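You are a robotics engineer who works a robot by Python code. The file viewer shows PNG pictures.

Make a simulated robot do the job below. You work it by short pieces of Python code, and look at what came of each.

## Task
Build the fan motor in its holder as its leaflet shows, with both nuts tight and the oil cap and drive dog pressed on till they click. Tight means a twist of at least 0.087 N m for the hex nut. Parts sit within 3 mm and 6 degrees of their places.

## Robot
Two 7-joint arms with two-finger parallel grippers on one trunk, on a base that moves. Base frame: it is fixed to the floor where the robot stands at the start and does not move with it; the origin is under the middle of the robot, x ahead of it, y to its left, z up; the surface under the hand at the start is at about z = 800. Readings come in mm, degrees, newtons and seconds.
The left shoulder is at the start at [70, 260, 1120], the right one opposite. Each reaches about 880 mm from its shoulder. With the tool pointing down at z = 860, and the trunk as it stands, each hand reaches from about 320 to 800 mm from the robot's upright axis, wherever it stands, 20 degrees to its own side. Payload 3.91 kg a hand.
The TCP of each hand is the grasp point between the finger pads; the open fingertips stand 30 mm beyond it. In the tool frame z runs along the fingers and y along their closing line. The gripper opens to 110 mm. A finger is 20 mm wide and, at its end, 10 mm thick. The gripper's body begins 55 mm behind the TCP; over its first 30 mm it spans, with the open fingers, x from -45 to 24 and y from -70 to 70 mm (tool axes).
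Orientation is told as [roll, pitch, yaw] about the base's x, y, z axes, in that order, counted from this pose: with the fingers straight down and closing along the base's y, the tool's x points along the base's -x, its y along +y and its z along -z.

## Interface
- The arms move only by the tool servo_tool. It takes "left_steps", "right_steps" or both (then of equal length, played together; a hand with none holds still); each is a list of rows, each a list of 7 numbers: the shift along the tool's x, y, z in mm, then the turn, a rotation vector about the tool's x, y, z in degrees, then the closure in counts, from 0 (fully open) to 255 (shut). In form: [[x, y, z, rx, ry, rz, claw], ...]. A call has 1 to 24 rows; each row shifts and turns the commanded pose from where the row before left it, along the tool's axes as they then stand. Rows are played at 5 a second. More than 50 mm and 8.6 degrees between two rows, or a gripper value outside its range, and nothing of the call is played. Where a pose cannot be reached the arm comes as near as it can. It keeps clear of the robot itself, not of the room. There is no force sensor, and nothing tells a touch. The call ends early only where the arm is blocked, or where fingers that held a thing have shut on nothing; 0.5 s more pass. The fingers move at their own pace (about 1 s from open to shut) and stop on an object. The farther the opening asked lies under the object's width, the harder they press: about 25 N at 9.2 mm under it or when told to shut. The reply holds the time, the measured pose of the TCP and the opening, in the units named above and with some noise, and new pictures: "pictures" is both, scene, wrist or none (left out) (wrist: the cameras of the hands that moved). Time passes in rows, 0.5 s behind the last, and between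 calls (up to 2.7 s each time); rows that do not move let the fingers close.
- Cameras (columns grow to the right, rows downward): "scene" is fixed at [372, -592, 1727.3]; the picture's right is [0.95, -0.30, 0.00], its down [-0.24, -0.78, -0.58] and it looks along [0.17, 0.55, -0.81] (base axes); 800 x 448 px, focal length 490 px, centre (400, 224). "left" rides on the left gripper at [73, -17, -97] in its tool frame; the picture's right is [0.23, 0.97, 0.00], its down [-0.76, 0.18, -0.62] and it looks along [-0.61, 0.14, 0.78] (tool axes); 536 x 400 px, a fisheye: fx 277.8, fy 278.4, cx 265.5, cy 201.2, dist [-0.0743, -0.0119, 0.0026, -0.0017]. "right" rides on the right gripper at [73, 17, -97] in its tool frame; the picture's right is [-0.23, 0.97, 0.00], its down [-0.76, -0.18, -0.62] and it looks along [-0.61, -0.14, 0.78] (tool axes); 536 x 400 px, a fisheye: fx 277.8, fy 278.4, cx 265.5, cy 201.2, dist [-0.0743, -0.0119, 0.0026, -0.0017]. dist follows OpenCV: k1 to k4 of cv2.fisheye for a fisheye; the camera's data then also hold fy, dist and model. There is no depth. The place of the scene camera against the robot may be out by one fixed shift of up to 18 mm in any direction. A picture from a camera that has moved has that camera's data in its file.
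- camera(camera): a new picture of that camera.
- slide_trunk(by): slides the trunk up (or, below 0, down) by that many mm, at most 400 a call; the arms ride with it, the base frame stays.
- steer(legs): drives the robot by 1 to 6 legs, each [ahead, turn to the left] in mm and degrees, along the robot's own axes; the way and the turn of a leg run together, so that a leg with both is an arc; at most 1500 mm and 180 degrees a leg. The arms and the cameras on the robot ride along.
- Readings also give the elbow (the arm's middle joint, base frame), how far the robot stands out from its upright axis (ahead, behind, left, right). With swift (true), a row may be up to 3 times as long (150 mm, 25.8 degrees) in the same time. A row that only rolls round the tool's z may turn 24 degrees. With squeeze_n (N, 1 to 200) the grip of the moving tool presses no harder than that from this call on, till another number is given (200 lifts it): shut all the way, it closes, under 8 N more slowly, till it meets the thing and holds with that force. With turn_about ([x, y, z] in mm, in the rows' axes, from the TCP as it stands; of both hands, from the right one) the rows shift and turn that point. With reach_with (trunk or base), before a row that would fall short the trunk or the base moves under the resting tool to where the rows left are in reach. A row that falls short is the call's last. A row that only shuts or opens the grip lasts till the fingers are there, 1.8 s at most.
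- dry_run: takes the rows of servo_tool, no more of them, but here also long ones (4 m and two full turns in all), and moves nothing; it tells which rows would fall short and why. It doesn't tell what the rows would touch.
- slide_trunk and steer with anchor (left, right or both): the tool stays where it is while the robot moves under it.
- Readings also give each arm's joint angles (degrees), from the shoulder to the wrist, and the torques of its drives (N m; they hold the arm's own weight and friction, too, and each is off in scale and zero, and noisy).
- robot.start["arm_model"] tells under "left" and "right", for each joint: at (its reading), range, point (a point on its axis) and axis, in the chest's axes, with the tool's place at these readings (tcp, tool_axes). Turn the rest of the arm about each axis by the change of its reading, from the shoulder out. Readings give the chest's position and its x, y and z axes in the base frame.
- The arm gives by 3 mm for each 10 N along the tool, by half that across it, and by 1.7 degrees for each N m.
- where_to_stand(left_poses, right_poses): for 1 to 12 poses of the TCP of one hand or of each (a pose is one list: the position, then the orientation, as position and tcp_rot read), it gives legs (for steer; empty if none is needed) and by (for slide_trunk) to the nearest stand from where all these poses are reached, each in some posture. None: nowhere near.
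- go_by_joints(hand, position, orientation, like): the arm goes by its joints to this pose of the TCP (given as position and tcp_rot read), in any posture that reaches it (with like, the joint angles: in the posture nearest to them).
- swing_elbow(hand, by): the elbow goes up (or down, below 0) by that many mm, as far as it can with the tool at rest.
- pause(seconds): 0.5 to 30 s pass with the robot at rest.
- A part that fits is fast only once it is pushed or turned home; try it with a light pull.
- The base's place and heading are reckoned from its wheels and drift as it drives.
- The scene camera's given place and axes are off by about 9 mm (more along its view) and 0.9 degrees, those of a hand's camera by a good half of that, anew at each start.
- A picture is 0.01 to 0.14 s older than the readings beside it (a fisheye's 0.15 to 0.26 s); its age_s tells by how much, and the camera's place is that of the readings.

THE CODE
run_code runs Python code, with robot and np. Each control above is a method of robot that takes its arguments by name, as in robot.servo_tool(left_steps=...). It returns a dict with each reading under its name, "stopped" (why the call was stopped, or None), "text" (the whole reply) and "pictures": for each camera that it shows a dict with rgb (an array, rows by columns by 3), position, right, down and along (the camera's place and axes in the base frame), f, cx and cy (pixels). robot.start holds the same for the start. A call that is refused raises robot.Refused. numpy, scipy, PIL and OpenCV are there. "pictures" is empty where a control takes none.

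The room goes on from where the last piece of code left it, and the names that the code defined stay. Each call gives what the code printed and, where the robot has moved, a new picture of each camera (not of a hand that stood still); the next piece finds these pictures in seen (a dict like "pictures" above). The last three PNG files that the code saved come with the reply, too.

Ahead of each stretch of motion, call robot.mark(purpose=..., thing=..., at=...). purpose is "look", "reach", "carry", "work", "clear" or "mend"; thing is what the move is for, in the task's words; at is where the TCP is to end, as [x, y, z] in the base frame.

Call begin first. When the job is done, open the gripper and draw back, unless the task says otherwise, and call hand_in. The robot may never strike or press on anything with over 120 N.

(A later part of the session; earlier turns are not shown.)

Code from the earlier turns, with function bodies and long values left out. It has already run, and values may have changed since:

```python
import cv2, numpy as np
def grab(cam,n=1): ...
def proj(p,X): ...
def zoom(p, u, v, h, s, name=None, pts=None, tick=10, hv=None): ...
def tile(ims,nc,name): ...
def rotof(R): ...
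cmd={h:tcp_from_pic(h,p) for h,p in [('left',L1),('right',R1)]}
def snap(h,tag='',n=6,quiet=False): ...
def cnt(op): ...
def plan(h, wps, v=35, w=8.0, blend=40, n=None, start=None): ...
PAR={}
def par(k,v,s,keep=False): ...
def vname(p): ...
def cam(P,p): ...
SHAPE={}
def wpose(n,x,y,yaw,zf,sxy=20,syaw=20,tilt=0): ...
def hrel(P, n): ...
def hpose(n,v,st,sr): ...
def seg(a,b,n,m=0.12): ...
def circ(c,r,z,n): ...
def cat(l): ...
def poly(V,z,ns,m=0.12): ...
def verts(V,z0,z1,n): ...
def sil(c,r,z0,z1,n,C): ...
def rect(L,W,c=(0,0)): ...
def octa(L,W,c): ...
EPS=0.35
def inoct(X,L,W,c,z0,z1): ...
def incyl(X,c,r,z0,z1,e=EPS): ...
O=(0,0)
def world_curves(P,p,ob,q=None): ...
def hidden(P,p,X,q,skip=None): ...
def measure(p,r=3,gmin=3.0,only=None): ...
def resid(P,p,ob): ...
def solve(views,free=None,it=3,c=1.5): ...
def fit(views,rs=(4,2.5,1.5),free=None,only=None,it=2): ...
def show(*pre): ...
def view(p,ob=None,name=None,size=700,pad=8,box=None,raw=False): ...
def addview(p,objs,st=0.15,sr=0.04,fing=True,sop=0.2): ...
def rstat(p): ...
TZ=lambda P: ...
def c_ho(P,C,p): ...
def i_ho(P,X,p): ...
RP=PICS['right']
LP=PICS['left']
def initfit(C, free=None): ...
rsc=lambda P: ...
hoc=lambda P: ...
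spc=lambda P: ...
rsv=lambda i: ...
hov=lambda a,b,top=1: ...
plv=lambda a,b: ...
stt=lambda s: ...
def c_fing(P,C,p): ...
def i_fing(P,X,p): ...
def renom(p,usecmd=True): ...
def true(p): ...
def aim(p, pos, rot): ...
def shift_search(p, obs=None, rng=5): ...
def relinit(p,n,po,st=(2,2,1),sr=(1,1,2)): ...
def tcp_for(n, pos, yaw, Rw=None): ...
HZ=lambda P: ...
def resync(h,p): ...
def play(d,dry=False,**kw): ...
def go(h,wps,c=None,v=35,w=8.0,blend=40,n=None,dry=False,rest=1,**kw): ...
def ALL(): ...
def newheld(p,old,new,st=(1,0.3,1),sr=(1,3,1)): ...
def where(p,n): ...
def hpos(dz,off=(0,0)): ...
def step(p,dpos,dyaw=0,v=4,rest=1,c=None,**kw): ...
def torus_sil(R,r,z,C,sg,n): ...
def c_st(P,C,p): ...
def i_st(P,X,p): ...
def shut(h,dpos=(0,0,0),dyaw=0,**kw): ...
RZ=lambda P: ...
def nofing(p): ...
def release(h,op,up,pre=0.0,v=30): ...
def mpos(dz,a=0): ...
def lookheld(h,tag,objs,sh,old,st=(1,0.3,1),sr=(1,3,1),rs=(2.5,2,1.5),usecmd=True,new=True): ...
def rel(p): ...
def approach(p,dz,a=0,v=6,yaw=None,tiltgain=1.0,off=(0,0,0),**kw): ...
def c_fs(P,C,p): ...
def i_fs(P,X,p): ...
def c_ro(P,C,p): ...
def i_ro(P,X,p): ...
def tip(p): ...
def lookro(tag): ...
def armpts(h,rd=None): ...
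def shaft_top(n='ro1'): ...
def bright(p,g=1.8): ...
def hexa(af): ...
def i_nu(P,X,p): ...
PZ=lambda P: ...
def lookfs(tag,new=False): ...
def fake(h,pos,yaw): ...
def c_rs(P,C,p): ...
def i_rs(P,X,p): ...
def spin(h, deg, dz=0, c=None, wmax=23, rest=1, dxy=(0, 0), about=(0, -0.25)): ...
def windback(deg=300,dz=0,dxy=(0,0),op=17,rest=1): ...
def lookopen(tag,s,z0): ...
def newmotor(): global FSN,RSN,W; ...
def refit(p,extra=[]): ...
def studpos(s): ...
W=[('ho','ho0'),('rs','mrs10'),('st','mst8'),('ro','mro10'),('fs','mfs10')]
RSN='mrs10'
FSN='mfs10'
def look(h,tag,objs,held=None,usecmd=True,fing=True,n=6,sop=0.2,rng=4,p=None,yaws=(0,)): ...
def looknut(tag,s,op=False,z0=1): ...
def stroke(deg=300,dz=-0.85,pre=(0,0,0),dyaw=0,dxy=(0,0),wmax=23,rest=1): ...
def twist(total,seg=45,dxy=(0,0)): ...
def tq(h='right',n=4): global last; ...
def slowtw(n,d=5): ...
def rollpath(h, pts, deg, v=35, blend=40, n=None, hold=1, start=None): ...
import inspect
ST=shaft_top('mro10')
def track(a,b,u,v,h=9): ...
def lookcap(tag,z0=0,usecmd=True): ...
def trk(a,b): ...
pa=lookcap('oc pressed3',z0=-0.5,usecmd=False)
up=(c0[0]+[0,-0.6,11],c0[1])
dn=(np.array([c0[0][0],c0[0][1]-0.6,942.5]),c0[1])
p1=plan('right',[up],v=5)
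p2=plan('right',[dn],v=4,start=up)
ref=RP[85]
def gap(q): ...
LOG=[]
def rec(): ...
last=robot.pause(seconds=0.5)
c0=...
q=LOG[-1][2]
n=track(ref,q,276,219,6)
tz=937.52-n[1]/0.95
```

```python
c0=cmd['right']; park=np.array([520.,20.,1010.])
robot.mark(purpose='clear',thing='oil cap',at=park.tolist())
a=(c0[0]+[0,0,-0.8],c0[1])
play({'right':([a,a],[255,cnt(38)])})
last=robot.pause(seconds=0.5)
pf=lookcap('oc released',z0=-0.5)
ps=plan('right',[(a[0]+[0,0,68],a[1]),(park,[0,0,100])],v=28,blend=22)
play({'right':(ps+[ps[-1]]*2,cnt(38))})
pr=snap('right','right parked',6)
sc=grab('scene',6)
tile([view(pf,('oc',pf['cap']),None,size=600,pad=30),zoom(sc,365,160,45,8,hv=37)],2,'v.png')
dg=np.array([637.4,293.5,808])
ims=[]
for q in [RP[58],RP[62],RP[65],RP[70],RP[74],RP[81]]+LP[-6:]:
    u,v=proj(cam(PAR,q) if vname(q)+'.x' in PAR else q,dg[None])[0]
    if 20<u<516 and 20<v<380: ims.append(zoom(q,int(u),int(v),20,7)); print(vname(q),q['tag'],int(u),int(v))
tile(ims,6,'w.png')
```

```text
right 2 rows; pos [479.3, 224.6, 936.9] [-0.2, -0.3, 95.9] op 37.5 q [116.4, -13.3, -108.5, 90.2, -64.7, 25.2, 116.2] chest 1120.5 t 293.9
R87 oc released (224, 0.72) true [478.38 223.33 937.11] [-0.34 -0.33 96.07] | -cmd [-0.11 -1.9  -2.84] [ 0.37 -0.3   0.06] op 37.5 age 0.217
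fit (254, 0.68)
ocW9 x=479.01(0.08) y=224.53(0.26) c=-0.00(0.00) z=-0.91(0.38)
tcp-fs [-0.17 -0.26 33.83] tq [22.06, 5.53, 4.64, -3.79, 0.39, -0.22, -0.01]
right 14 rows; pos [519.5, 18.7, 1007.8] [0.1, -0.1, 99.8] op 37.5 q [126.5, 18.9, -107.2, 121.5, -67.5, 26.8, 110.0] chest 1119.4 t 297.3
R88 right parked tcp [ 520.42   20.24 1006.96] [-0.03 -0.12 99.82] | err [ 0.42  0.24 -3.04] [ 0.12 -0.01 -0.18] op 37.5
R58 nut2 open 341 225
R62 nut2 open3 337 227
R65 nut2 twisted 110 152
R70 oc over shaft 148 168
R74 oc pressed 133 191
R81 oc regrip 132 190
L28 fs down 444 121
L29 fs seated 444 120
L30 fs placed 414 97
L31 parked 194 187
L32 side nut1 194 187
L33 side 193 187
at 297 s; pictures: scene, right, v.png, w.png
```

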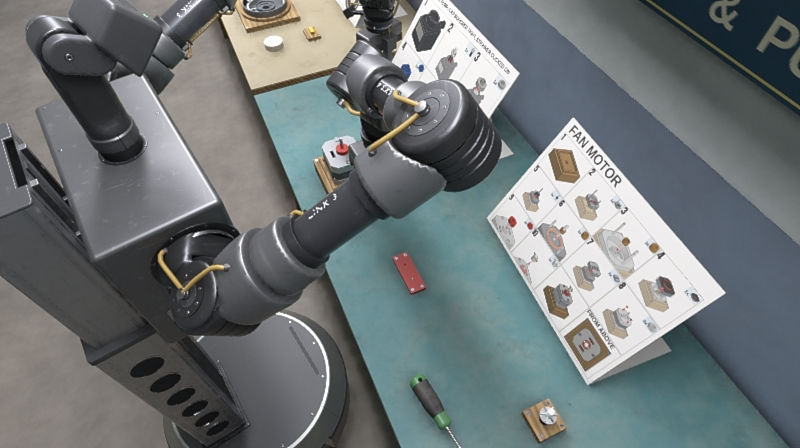

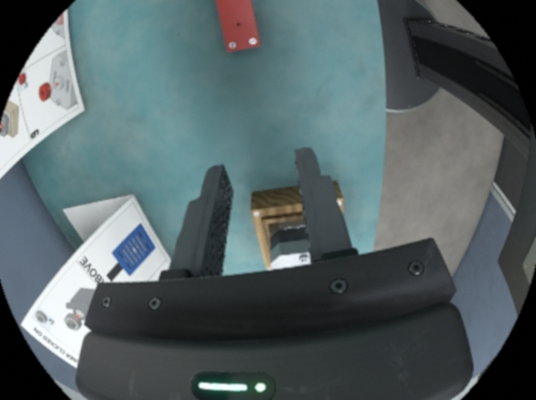

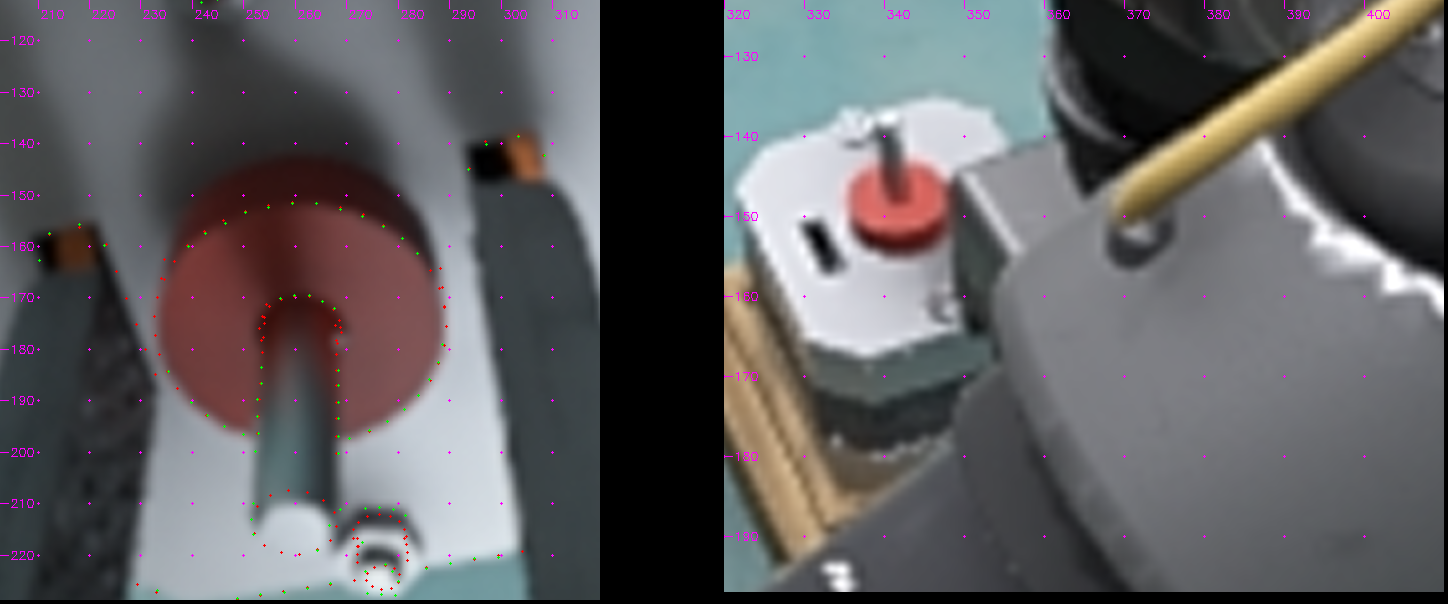

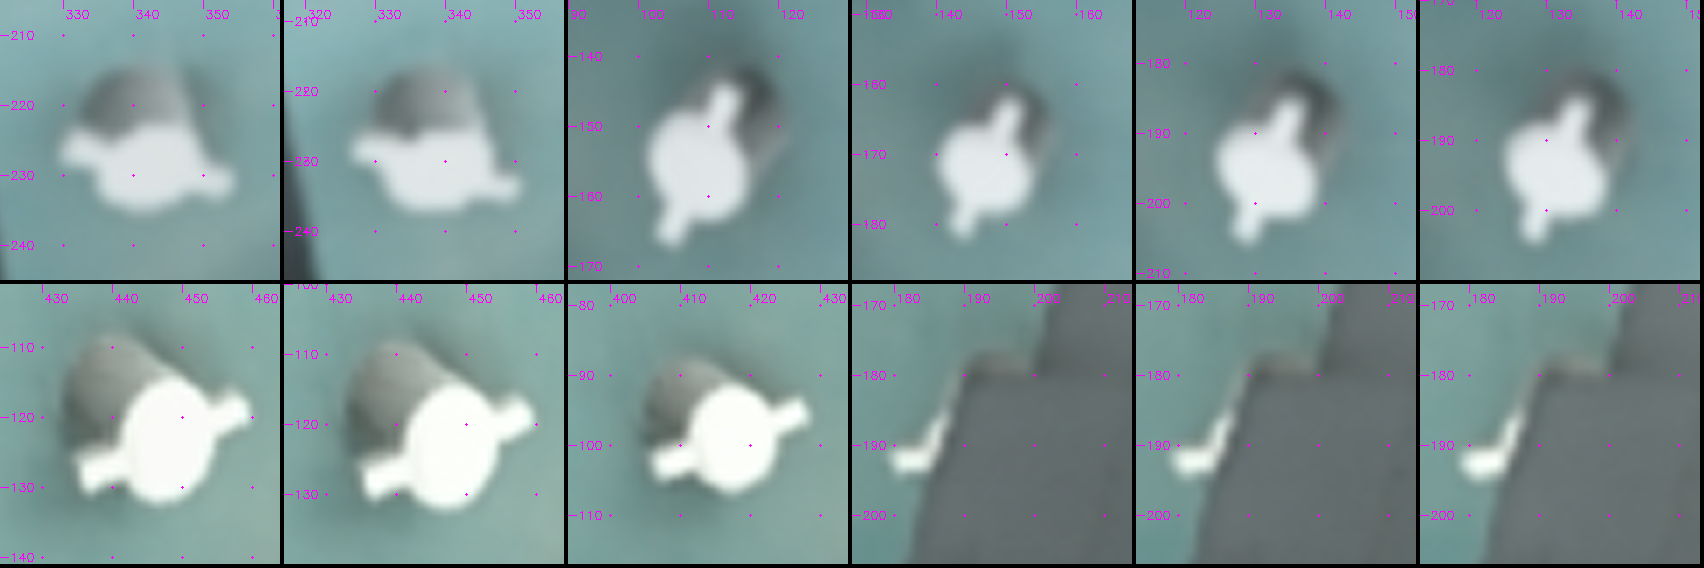

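```python
import dis
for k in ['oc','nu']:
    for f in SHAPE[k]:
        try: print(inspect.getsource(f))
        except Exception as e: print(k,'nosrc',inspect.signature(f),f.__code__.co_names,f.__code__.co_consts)
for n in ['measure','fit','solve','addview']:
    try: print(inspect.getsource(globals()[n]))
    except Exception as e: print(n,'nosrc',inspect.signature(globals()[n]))
dis.dis(SHAPE['oc'][0]); dis.dis(SHAPE['oc'][1])
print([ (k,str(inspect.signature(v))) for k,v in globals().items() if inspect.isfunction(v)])
```

```text
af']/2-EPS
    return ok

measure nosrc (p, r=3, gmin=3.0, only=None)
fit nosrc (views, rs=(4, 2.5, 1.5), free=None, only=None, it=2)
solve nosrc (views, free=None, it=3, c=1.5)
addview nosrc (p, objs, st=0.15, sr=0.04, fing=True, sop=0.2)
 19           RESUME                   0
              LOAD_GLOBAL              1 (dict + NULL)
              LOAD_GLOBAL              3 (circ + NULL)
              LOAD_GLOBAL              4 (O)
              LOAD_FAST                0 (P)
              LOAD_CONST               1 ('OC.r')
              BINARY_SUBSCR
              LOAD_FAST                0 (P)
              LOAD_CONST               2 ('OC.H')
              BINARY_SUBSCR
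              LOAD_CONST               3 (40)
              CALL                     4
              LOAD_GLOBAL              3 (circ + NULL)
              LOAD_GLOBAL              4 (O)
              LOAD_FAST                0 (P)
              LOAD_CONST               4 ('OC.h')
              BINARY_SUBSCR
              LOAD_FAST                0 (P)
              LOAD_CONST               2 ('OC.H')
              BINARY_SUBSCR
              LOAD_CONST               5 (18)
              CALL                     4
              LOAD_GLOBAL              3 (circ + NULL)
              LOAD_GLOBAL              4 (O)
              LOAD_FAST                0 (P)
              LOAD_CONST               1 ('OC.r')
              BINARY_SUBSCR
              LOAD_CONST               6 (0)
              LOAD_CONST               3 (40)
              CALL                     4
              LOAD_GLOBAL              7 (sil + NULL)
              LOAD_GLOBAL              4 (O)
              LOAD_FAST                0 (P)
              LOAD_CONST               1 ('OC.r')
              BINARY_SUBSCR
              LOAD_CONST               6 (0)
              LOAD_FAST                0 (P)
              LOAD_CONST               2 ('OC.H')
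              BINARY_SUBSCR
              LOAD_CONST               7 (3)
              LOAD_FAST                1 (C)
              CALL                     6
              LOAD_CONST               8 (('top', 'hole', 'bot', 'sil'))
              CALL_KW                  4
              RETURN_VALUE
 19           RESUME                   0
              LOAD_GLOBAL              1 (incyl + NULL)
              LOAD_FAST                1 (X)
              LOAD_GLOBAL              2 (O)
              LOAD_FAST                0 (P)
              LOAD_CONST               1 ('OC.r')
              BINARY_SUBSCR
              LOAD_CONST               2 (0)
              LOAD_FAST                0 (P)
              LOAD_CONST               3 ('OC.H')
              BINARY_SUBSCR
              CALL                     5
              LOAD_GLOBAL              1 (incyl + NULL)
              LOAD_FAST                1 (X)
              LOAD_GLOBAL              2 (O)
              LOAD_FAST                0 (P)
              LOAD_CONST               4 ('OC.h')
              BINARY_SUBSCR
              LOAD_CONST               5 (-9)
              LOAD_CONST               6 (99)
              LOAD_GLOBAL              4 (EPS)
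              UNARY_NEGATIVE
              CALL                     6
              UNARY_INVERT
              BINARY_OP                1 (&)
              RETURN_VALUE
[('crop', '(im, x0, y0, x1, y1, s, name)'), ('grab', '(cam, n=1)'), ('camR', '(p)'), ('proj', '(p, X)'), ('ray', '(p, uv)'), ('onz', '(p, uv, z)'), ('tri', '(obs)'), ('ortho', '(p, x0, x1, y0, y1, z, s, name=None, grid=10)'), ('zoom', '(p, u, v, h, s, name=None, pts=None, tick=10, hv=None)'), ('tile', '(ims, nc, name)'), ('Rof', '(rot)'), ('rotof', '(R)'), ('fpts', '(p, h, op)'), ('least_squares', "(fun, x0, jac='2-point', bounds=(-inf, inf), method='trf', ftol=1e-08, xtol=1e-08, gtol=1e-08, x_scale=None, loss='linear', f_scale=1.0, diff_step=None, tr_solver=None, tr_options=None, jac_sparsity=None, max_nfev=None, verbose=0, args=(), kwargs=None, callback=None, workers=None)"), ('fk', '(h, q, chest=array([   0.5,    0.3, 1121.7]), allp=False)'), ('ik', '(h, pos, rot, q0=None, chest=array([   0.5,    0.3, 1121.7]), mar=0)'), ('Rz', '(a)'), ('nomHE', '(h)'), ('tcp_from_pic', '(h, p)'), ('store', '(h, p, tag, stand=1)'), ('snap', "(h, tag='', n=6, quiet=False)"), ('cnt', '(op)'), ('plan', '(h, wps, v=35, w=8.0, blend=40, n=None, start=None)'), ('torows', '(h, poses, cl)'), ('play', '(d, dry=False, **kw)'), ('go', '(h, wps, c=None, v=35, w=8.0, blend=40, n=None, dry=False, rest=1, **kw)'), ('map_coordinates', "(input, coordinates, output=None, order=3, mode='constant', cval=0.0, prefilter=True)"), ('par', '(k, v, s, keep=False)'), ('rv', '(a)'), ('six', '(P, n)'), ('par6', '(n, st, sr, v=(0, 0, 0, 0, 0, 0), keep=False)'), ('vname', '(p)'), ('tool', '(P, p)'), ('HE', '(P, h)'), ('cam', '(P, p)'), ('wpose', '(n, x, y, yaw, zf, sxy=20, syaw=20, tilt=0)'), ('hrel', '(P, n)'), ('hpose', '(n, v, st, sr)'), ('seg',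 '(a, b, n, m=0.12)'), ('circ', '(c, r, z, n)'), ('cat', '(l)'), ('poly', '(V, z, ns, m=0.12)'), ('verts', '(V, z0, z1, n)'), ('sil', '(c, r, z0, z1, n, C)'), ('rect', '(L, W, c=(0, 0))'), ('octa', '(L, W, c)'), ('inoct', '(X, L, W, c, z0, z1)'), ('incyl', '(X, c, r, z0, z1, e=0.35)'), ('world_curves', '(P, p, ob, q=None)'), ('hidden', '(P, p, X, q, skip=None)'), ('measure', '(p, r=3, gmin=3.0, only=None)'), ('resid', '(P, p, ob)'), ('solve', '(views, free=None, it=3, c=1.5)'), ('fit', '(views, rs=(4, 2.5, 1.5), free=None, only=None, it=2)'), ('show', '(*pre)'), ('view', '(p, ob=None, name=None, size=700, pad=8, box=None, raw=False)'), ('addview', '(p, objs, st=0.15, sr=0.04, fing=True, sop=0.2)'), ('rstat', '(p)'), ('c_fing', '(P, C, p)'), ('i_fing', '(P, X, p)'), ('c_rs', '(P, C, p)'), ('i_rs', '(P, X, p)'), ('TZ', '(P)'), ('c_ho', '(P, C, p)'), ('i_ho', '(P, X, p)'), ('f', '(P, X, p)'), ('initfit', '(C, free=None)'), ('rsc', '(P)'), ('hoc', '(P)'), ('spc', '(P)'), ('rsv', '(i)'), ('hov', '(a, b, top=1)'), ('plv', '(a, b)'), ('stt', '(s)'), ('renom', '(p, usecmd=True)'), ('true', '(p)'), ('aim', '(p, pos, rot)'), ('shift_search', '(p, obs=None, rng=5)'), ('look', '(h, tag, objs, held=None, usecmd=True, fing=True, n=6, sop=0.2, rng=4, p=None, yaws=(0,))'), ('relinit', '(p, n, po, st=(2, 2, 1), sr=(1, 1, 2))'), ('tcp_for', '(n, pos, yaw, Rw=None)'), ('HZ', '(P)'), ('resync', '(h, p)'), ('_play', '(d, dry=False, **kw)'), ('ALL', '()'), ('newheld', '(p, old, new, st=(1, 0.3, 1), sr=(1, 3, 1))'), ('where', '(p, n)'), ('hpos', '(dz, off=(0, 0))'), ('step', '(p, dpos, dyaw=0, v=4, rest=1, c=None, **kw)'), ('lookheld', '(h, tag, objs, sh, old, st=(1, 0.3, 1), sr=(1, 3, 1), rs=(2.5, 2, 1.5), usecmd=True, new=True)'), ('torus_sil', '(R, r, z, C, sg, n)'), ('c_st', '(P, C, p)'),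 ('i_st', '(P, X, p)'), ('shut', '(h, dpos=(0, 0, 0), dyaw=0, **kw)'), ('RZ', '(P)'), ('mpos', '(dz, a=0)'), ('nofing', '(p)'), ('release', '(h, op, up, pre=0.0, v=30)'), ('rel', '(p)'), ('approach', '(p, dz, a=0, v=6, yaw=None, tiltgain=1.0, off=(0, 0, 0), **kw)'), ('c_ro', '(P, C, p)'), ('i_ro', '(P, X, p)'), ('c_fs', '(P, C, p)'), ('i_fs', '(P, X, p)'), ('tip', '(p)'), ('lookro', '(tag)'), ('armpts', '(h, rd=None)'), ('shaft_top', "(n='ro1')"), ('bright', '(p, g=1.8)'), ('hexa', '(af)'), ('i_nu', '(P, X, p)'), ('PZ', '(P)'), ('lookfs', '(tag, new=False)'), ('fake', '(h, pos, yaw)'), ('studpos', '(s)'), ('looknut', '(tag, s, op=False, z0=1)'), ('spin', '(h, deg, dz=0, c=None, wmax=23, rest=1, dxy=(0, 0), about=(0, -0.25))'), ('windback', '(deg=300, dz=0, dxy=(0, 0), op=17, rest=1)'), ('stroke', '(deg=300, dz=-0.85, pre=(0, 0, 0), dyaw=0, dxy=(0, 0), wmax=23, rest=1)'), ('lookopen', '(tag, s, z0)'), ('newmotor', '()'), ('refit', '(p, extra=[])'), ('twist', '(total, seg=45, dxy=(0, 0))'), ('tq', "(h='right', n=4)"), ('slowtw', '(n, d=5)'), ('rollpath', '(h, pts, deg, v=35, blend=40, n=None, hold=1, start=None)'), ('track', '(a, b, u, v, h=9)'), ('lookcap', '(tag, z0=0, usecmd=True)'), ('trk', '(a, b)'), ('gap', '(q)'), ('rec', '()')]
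at 297 s; pictures: none, as the robot has not moved
```

```python
def c_dg(P,C,p):
    r,H,L,w=P['DG.r'],P['DG.H'],P['DG.L'],P['DG.w']
    ws=[]
    for s in (1,-1):
        for t in (1,-1): ws.append(seg(np.array([s*(r+0.3),t*w,H]),np.array([s*L,t*w,H]),3,0.2))
        ws.append(seg(np.array([s*L,-w,H]),np.array([s*L,w,H]),2,0.3))
    return dict(top=circ(O,r,H,32),bot=circ(O,r,0,32),sil=sil(O,r,0,H,5,C),wing=cat(ws))
def i_dg(P,X,p):
    return incyl(X,O,P['DG.r'],0,P['DG.H'])|((abs(X[...,0])<P['DG.L']-EPS)&(abs(X[...,1])<P['DG.w']-EPS)&(X[...,2]<P['DG.H']+0.2)&(X[...,2]>P['DG.H']-4))
SHAPE['dg']=(c_dg,i_dg)
par('DG.r',8,1.5); par('DG.H',16,2); par('DG.L',15,2); par('DG.w',2,1)
wpose('dg0',637.4,293.5,48,lambda P:TZ(P),sxy=3,syaw=10)
import copy
DV=[]
for q in [RP[58],RP[62],RP[65],RP[66],RP[70],RP[74],LP[28],LP[30]]:
    q2=dict(q); q2['objs']=[('dg','dg0')]; q2['M']={}; DV.append(q2)
fit(DV,(3,2,1.5,1.5),free=lambda k:k.startswith(('dg0.','DG.')))
show('dg0','DG')
tile([view(q,('dg','dg0'),None,size=400,pad=6) for q in DV],4,'v.png')
```

```text
fit (364, 0.57)
dg0 x=636.62(0.09) y=294.23(0.06) c=48.37(0.28)
DG r=9.29(0.05) H=15.46(0.11) L=16.39(0.16) w=2.46(0.06)
at 297 s; pictures: v.png
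```

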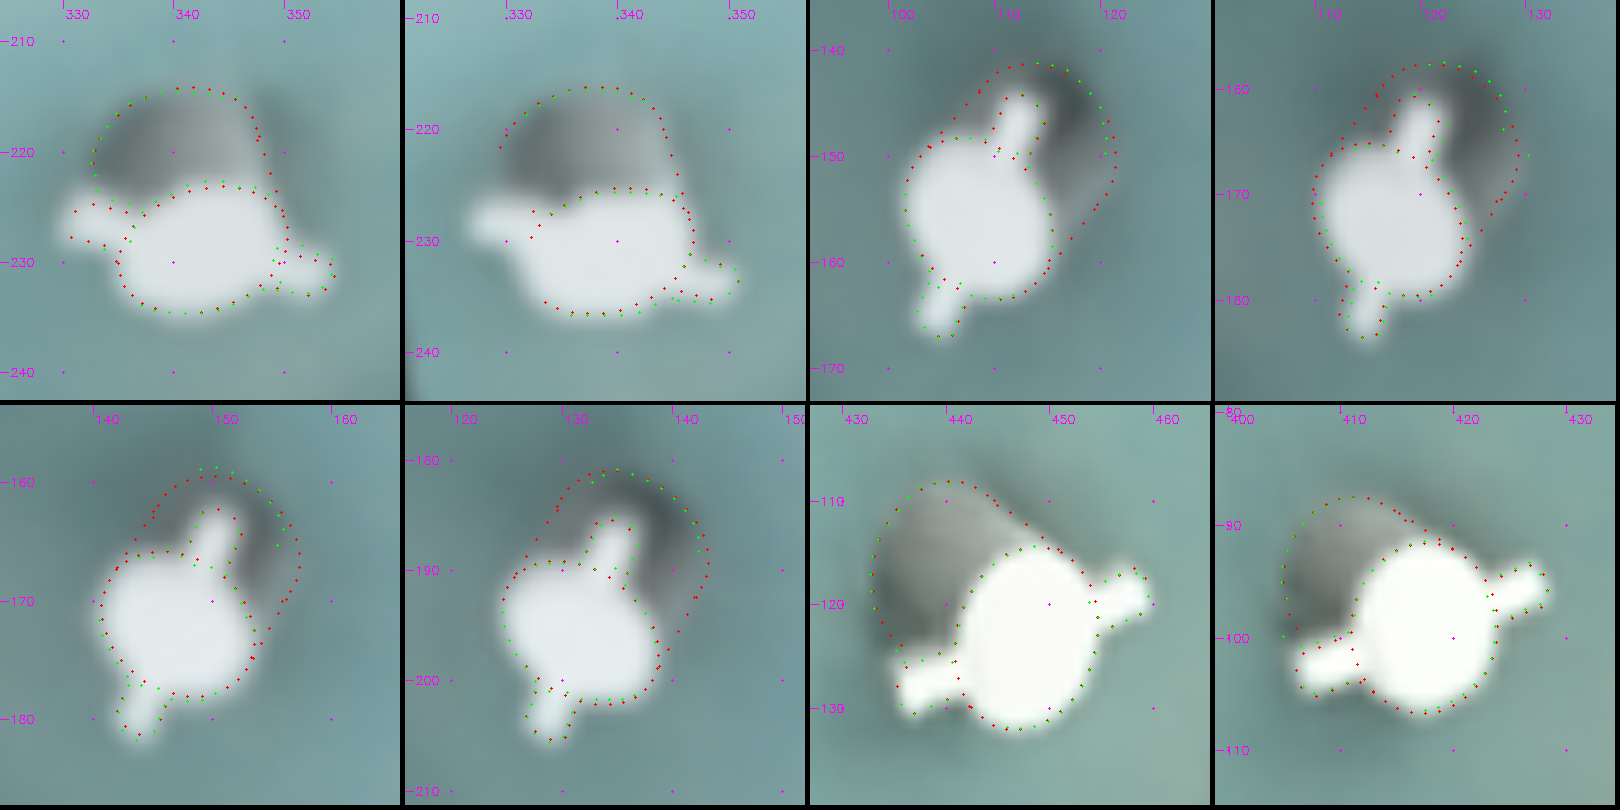

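```python
A_=np.array([763.,2,800]); B_=np.array([790.,-416,800]); U_=np.array([175,18,232.])
def rect_leaf(q,a0,a1,b0,b1,s=3.0):
    W_=int((a1-a0)*418*s); H_=int((b1-b0)*291*s)
    aa,bb=np.meshgrid(np.linspace(a0,a1,W_),np.linspace(b1,b0,H_))
    X=A_+aa[...,None]*(B_-A_)+bb[...,None]*U_
    uv=proj(q,X.reshape(-1,3)).reshape(H_,W_,2).astype(np.float32)
    return cv2.remap(q['rgb'],uv[...,0],uv[...,1],cv2.INTER_CUBIC)
ims=[rect_leaf(q,-0.02,1.02,-0.02,0.36,3.8) for q in (RP[51],RP[13],RP[14],RP[32])]
tile(ims,1,'v.png')
```

```text
at 297 s; pictures: v.png
```

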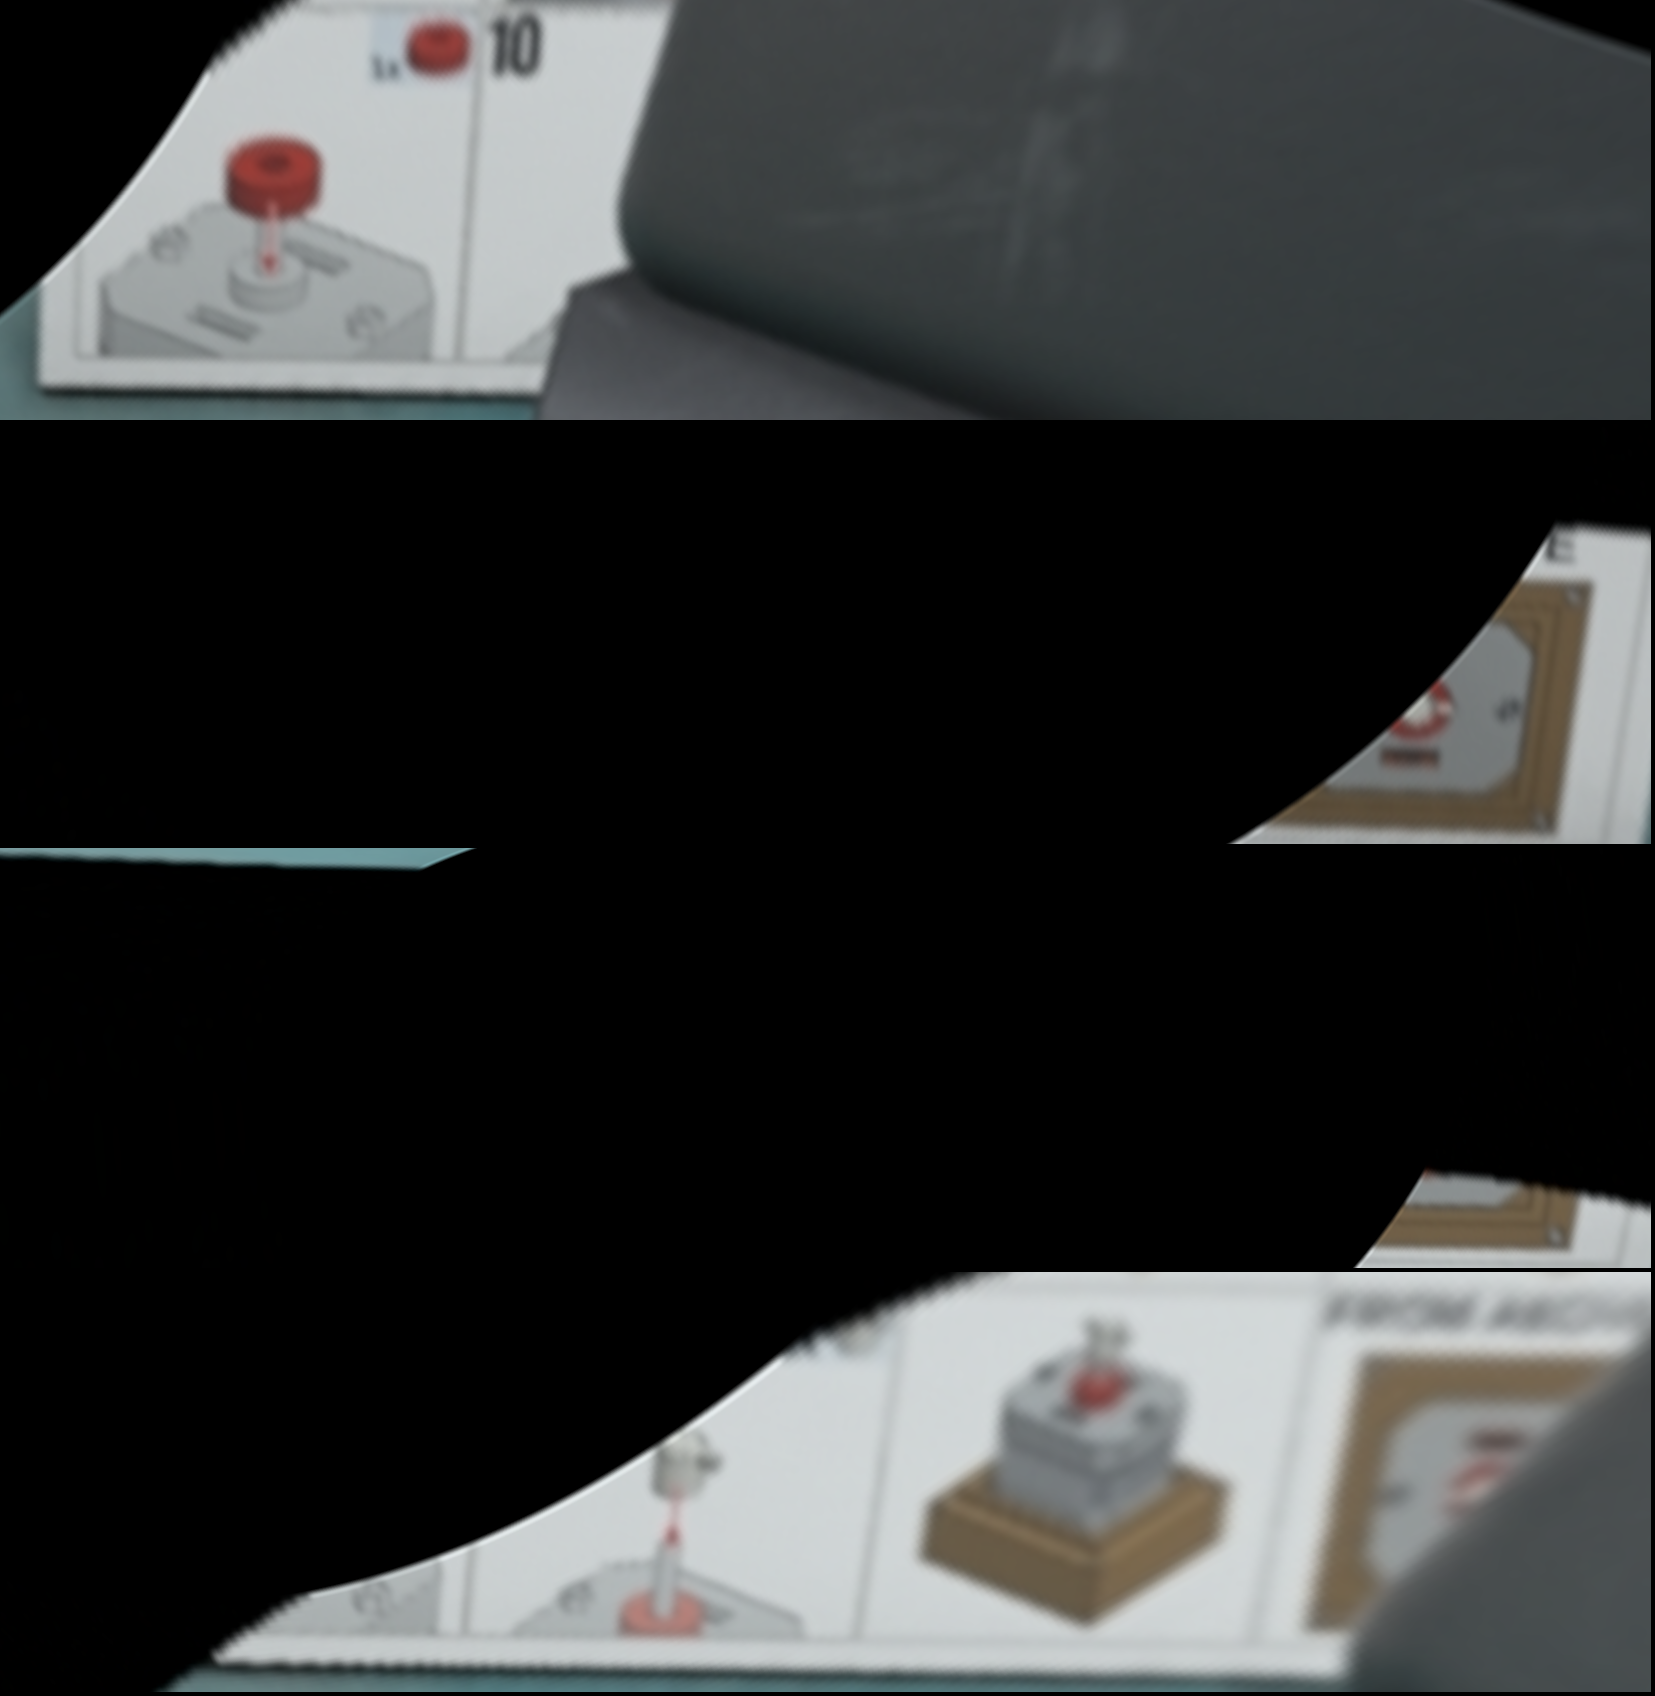

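```python
d0=where(DV[0],'dg0')[0]; yw=PAR['dg0.c']-180
robot.mark(purpose='reach',thing='drive dog',at=[float(d0[0]),float(d0[1]),833.5])
go('left',[([d0[0],d0[1]+15,915],[0,0,yw+8]),([d0[0]+0.5,d0[1],872],[0,0,yw])],c=cnt(34),v=25,blend=30,rest=2)
p=look('left','over dog',[('dg','dg0'),('ho','ho0')])
print(true(p)[0]-d0)
view(p,('dg','dg0'),'v.png',size=700,pad=20)
```

```text
left 14 rows; pos [636.8, 293.9, 871.5] [0.1, -0.1, -131.8] op 33.2 q [107.4, 3.2, -126.7, 71.5, -60.6, 27.4, 10.9] chest 1119.8 t 300.2
L34 over dog (148, 1.2) true [638.1  295.4  872.16] [   0.13   -0.12 -131.76] | -cmd [0.98 1.17 0.16] [-0.18 -0.02 -0.13] op 33.2 age 0.247
[ 1.48  1.17 72.53]
at 300 s; pictures: scene, left, v.png
```

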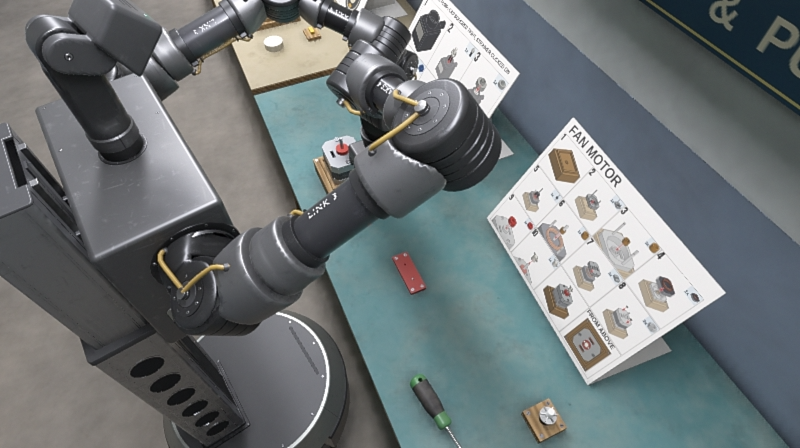

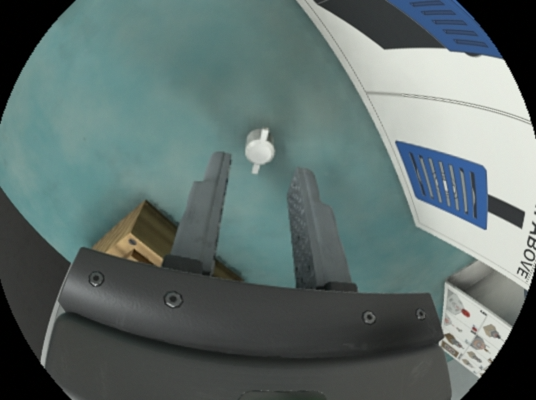

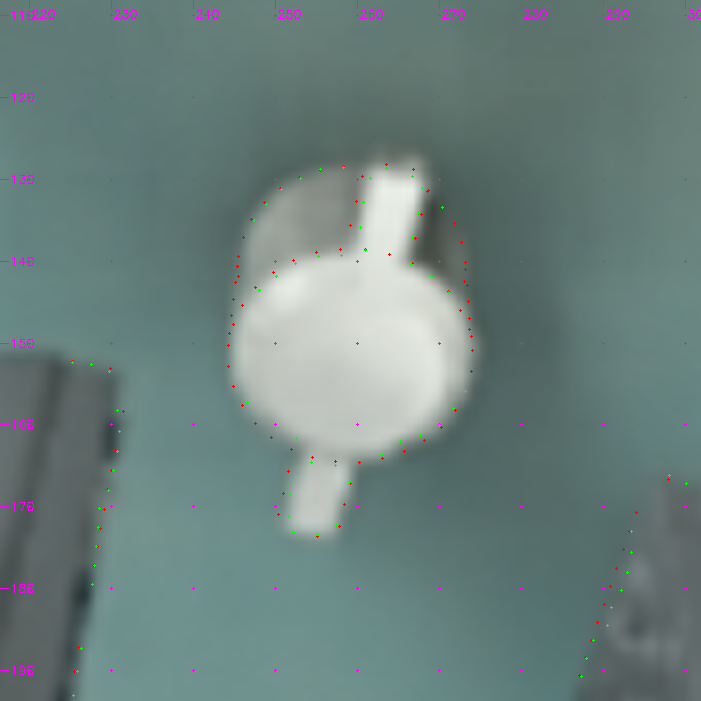

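```python
p34=p
a=aim(p,[d0[0],d0[1],d0[2]+34.0],[0,0,yw])
go('left',[(a[0]+[0,0,18],a[1]),a],c=cnt(30),v=12,blend=10,rest=2)
p=look('left','at dog',[('dg','dg0')])
p34['objs']=[o for o in p34['objs'] if o[1]!='ho0']; p34['M']={}
fit([p34,p],(2,1.5),free=lambda k:k.startswith(('DG.','dg0.c','L34.','L35.')))
show('DG','dg0'); print(true(p)[0]-d0,rotof(true(p)[1]))
view(p,('dg','dg0'),'v.png',size=700,pad=20)
```

```text
left 8 rows; pos [635.2, 293.2, 832.3] [-0.1, 0.3, -131.7] op 30.0 q [103.5, 2.8, -127.4, 70.7, -59.0, 24.0, 11.2] chest 1119.8 t 301.9
L35 at dog (92, 1.03) true [636.57 294.73 834.67] [  -0.06    0.21 -131.78] | -cmd [0.93 1.68 1.2 ] [ 0.02 -0.11 -0.28] op 30.0 age 0.249
fit (203, 0.81)
DG r=8.89(0.06) H=15.83(0.22) L=15.93(0.19) w=1.95(0.05)
dg0 x=636.62(0.09) y=294.23(0.06) c=48.62(0.25)
[-0.95 -1.02 32.78] [  -0.07    0.24 -131.82]
at 302 s; pictures: scene, left, v.png
```

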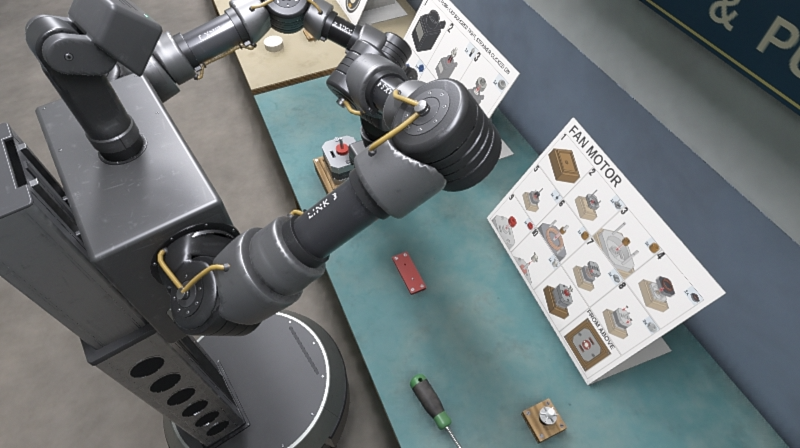

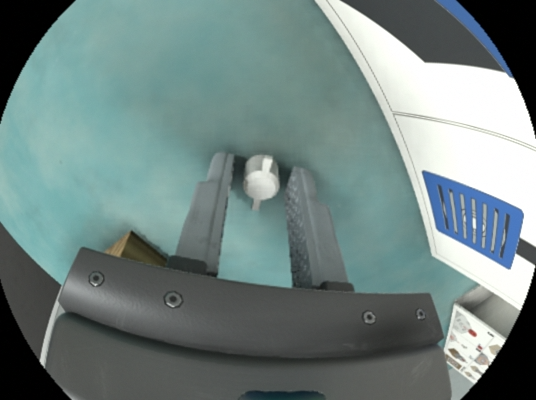

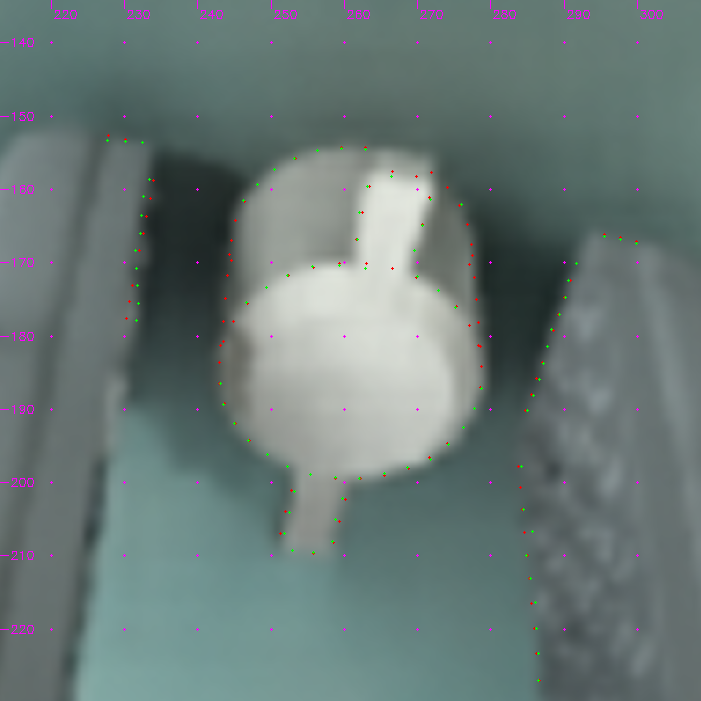

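```python
shut('left',(0.9,0.9,0.3))
last=robot.pause(seconds=0.5)
p35=p
p=snap('left','grip dog',6); renom(p,True)
hpose('dgH',[0,0,-33,0,0,0.4],(2,0.6,1.0),(0.4,0.7,3))
addview(p,[('dg','dgH')],[1.5,1.5,2],[0.12,0.12,0.12],fing=False,sop=0.2)
fit([p],(3,2,1.5),free=lambda k:k.startswith(('dgH.',)))
show('dgH'); print(last['left_joint torques'])
print([ (k,round(PAR[k],2)) for k in PAR if k.endswith('.y') and ('_L' in k)])
view(p,('dg','dgH'),'v.png',size=700,pad=20)
```

```text
left 2 rows; pos [635.2, 294.7, 833.8] [-0.1, 0.3, -131.7] op 17.0 q [103.5, 2.9, -127.4, 70.5, -59.1, 24.2, 11.1] chest 1119.8 t 302.6
L36 grip dog tcp [635.24 295.51 834.04] [  -0.12    0.34 -131.8 ] | err [-1.3   1.56  0.27] [ 0.16 -0.15 -0.29] op 16.9
fit (39, 0.68)
dgH x=-0.29(0.39) y=-0.14(0.15) z=-32.94(0.56) a=0.08(0.38) b=-0.52(0.44) c=0.21(0.34)
[24.53, -1.75, 6.9, -2.71, 0.07, -0.28, -0.1]
[('sp_L4.y', np.float64(-0.2)), ('sp_L5.y', np.float64(-0.2)), ('ro_L12.y', np.float64(-0.49)), ('fs_L23.y', np.float64(0.02)), ('fs_L25.y', np.float64(0.02)), ('fs_L26.y', np.float64(0.02)), ('fs_L27.y', np.float64(0.03)), ('fs_L28.y', np.float64(0.02)), ('fs_L29.y', np.float64(0.04))]
at 303 s; pictures: scene, left, v.png
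```

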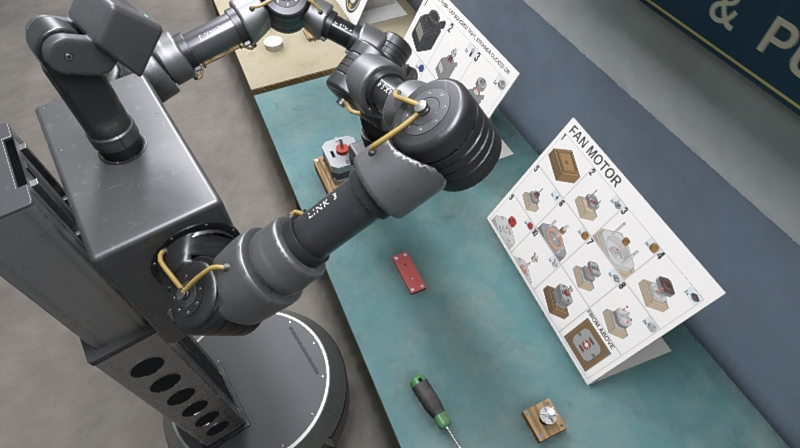

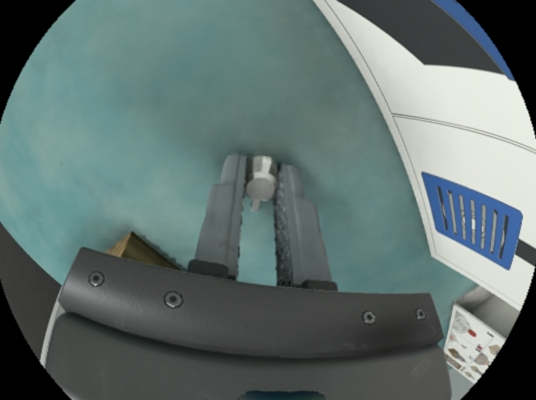

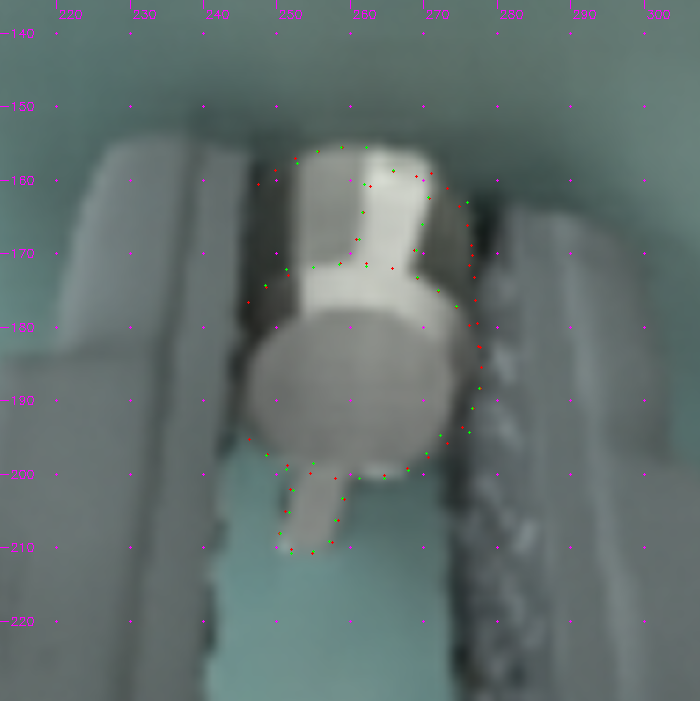

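```python
W2=list(W)+[('oc','ocW9')]
print(PAR[RSN+'.c'],PAR[FSN+'.c'])
yd=(PAR[RSN+'.c']+PAR[FSN+'.c'])/2 if abs(PAR[RSN+'.c']-PAR[FSN+'.c'])<10 else PAR[RSN+'.c']
tt,RR=tcp_for('dgH',ST+[0,0,20],yd); print(tt,rotof(RR))
robot.mark(purpose='carry',thing='drive dog',at=[float(tt[0]),float(tt[1]),966.0])
c0=cmd['left']
wps=[(c0[0]+[0,0,95],[0,0,-124]),(tt+[55,24,14],[0,0,-92]),(tt,[0,0,rotof(RR)[2]])]
ps=plan('left',wps,v=28,blend=[45,30])
print(len(ps),[ (np.round(a).tolist(),round(rotof(b)[2])) for a,b in ps])
play({'left':(ps+[ps[-1]]*2,255)},dry=True)
```

```text
-83.17781697962464 -83.5045282267449
[479.23 223.74 995.96] [ -0.08   0.52 -83.55]
13 [([637.0, 294.0, 842.0], -131), ([637.0, 294.0, 860.0], -129), ([636.0, 294.0, 886.0], -127), ([633.0, 292.0, 911.0], -124), ([623.0, 288.0, 934.0], -120), ([606.0, 280.0, 953.0], -115), ([587.0, 272.0, 968.0], -109), ([568.0, 263.0, 983.0], -103), ([548.0, 254.0, 998.0], -97), ([526.0, 244.0, 1005.0], -91), ([502.0, 234.0, 1002.0], -87), ([487.0, 227.0, 998.0], -85), ([479.0, 224.0, 996.0], -84)]
15 rows: every row is in reach
at 303 s; pictures: scene
```

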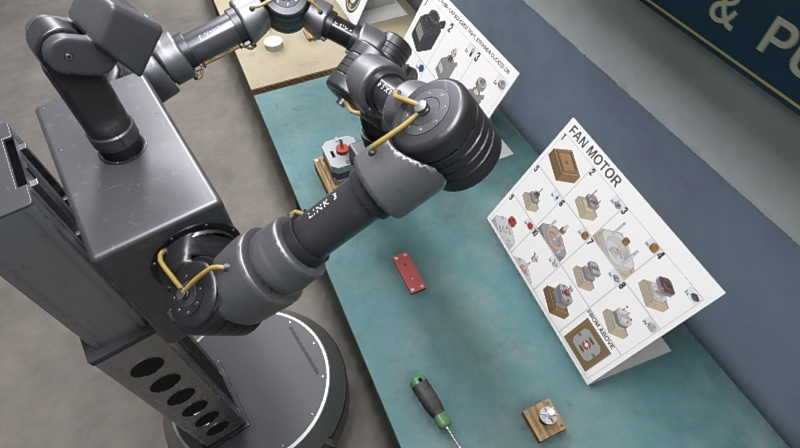

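```python
print(np.round(armpts('right'))); print(np.round(armpts('left',LP[26]['rd'])), LP[26]['rd']['left_position'])
```

```text
[[ 201. -147. 1120.]
 [ 222. -216. 1120.]
 [ 315. -226. 1184.]
 [ 537. -217. 1331.]
 [ 489.    2. 1266.]
 [ 520.   20. 1197.]
 [ 520.   20. 1142.]
 [ 520.   20. 1007.]]
[[  91.  211. 1119.]
 [  70.  280. 1119.]
 [ 156.  332. 1170.]
 [ 377.  430. 1284.]
 [ 453.  221. 1210.]
 [ 478.  223. 1136.]
 [ 478.  223. 1081.]
 [ 478.  222.  946.]] [478.1, 223.3, 946.5]
at 303 s; pictures: none, as the robot has not moved
```

```python
play({'left':(ps+[ps[-1]]*2,255)})
p=lookheld('left','dog over shaft',W2,'dg','dgH',st=(0.5,0.2,0.5),sr=(0.3,0.7,2))
print('dog-shaft',where(p,p['held'])[0]-ST,where(p,p['held'])[1])
view(p,('dg',p['held']),'v.png',size=900,pad=55)
```

```text
left 15 rows; pos [479.6, 222.8, 996.6] [-0.2, 0.3, -83.8] op 16.9 q [123.1, 12.8, -106.7, 113.7, -68.9, 26.1, 90.1] chest 1119.9 t 306.2
L37 dog over shaft (175, 1.04) true [478.68 224.73 996.4 ] [ -0.11   0.28 -83.81] | -cmd [-0.55  0.99  0.44] [ 0.26  0.14 -0.26] op 16.9 age 0.254
fit (214, 1.02)
dg_L37 x=-0.32(0.24) y=-0.20(0.10) z=-32.93(0.33) a=0.14(0.27) b=-0.39(0.44) c=0.83(0.36)
L37 x=0.14(0.12) y=0.51(0.15) z=0.02(0.20) a=0.02(0.07) b=-0.14(0.06) c=0.02(0.06) op=16.90(0.00)
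L37 part vs motor [ -0.06   1.55 123.79] [-0.11 -0.05  0.19] tq [18.6, -0.92, 7.74, -2.82, 0.11, -0.24, -0.11]
dog-shaft [-0.62  0.87 20.44] [ -0.11  -0.05 -82.98]
at 306 s; pictures: scene, left, v.png
```

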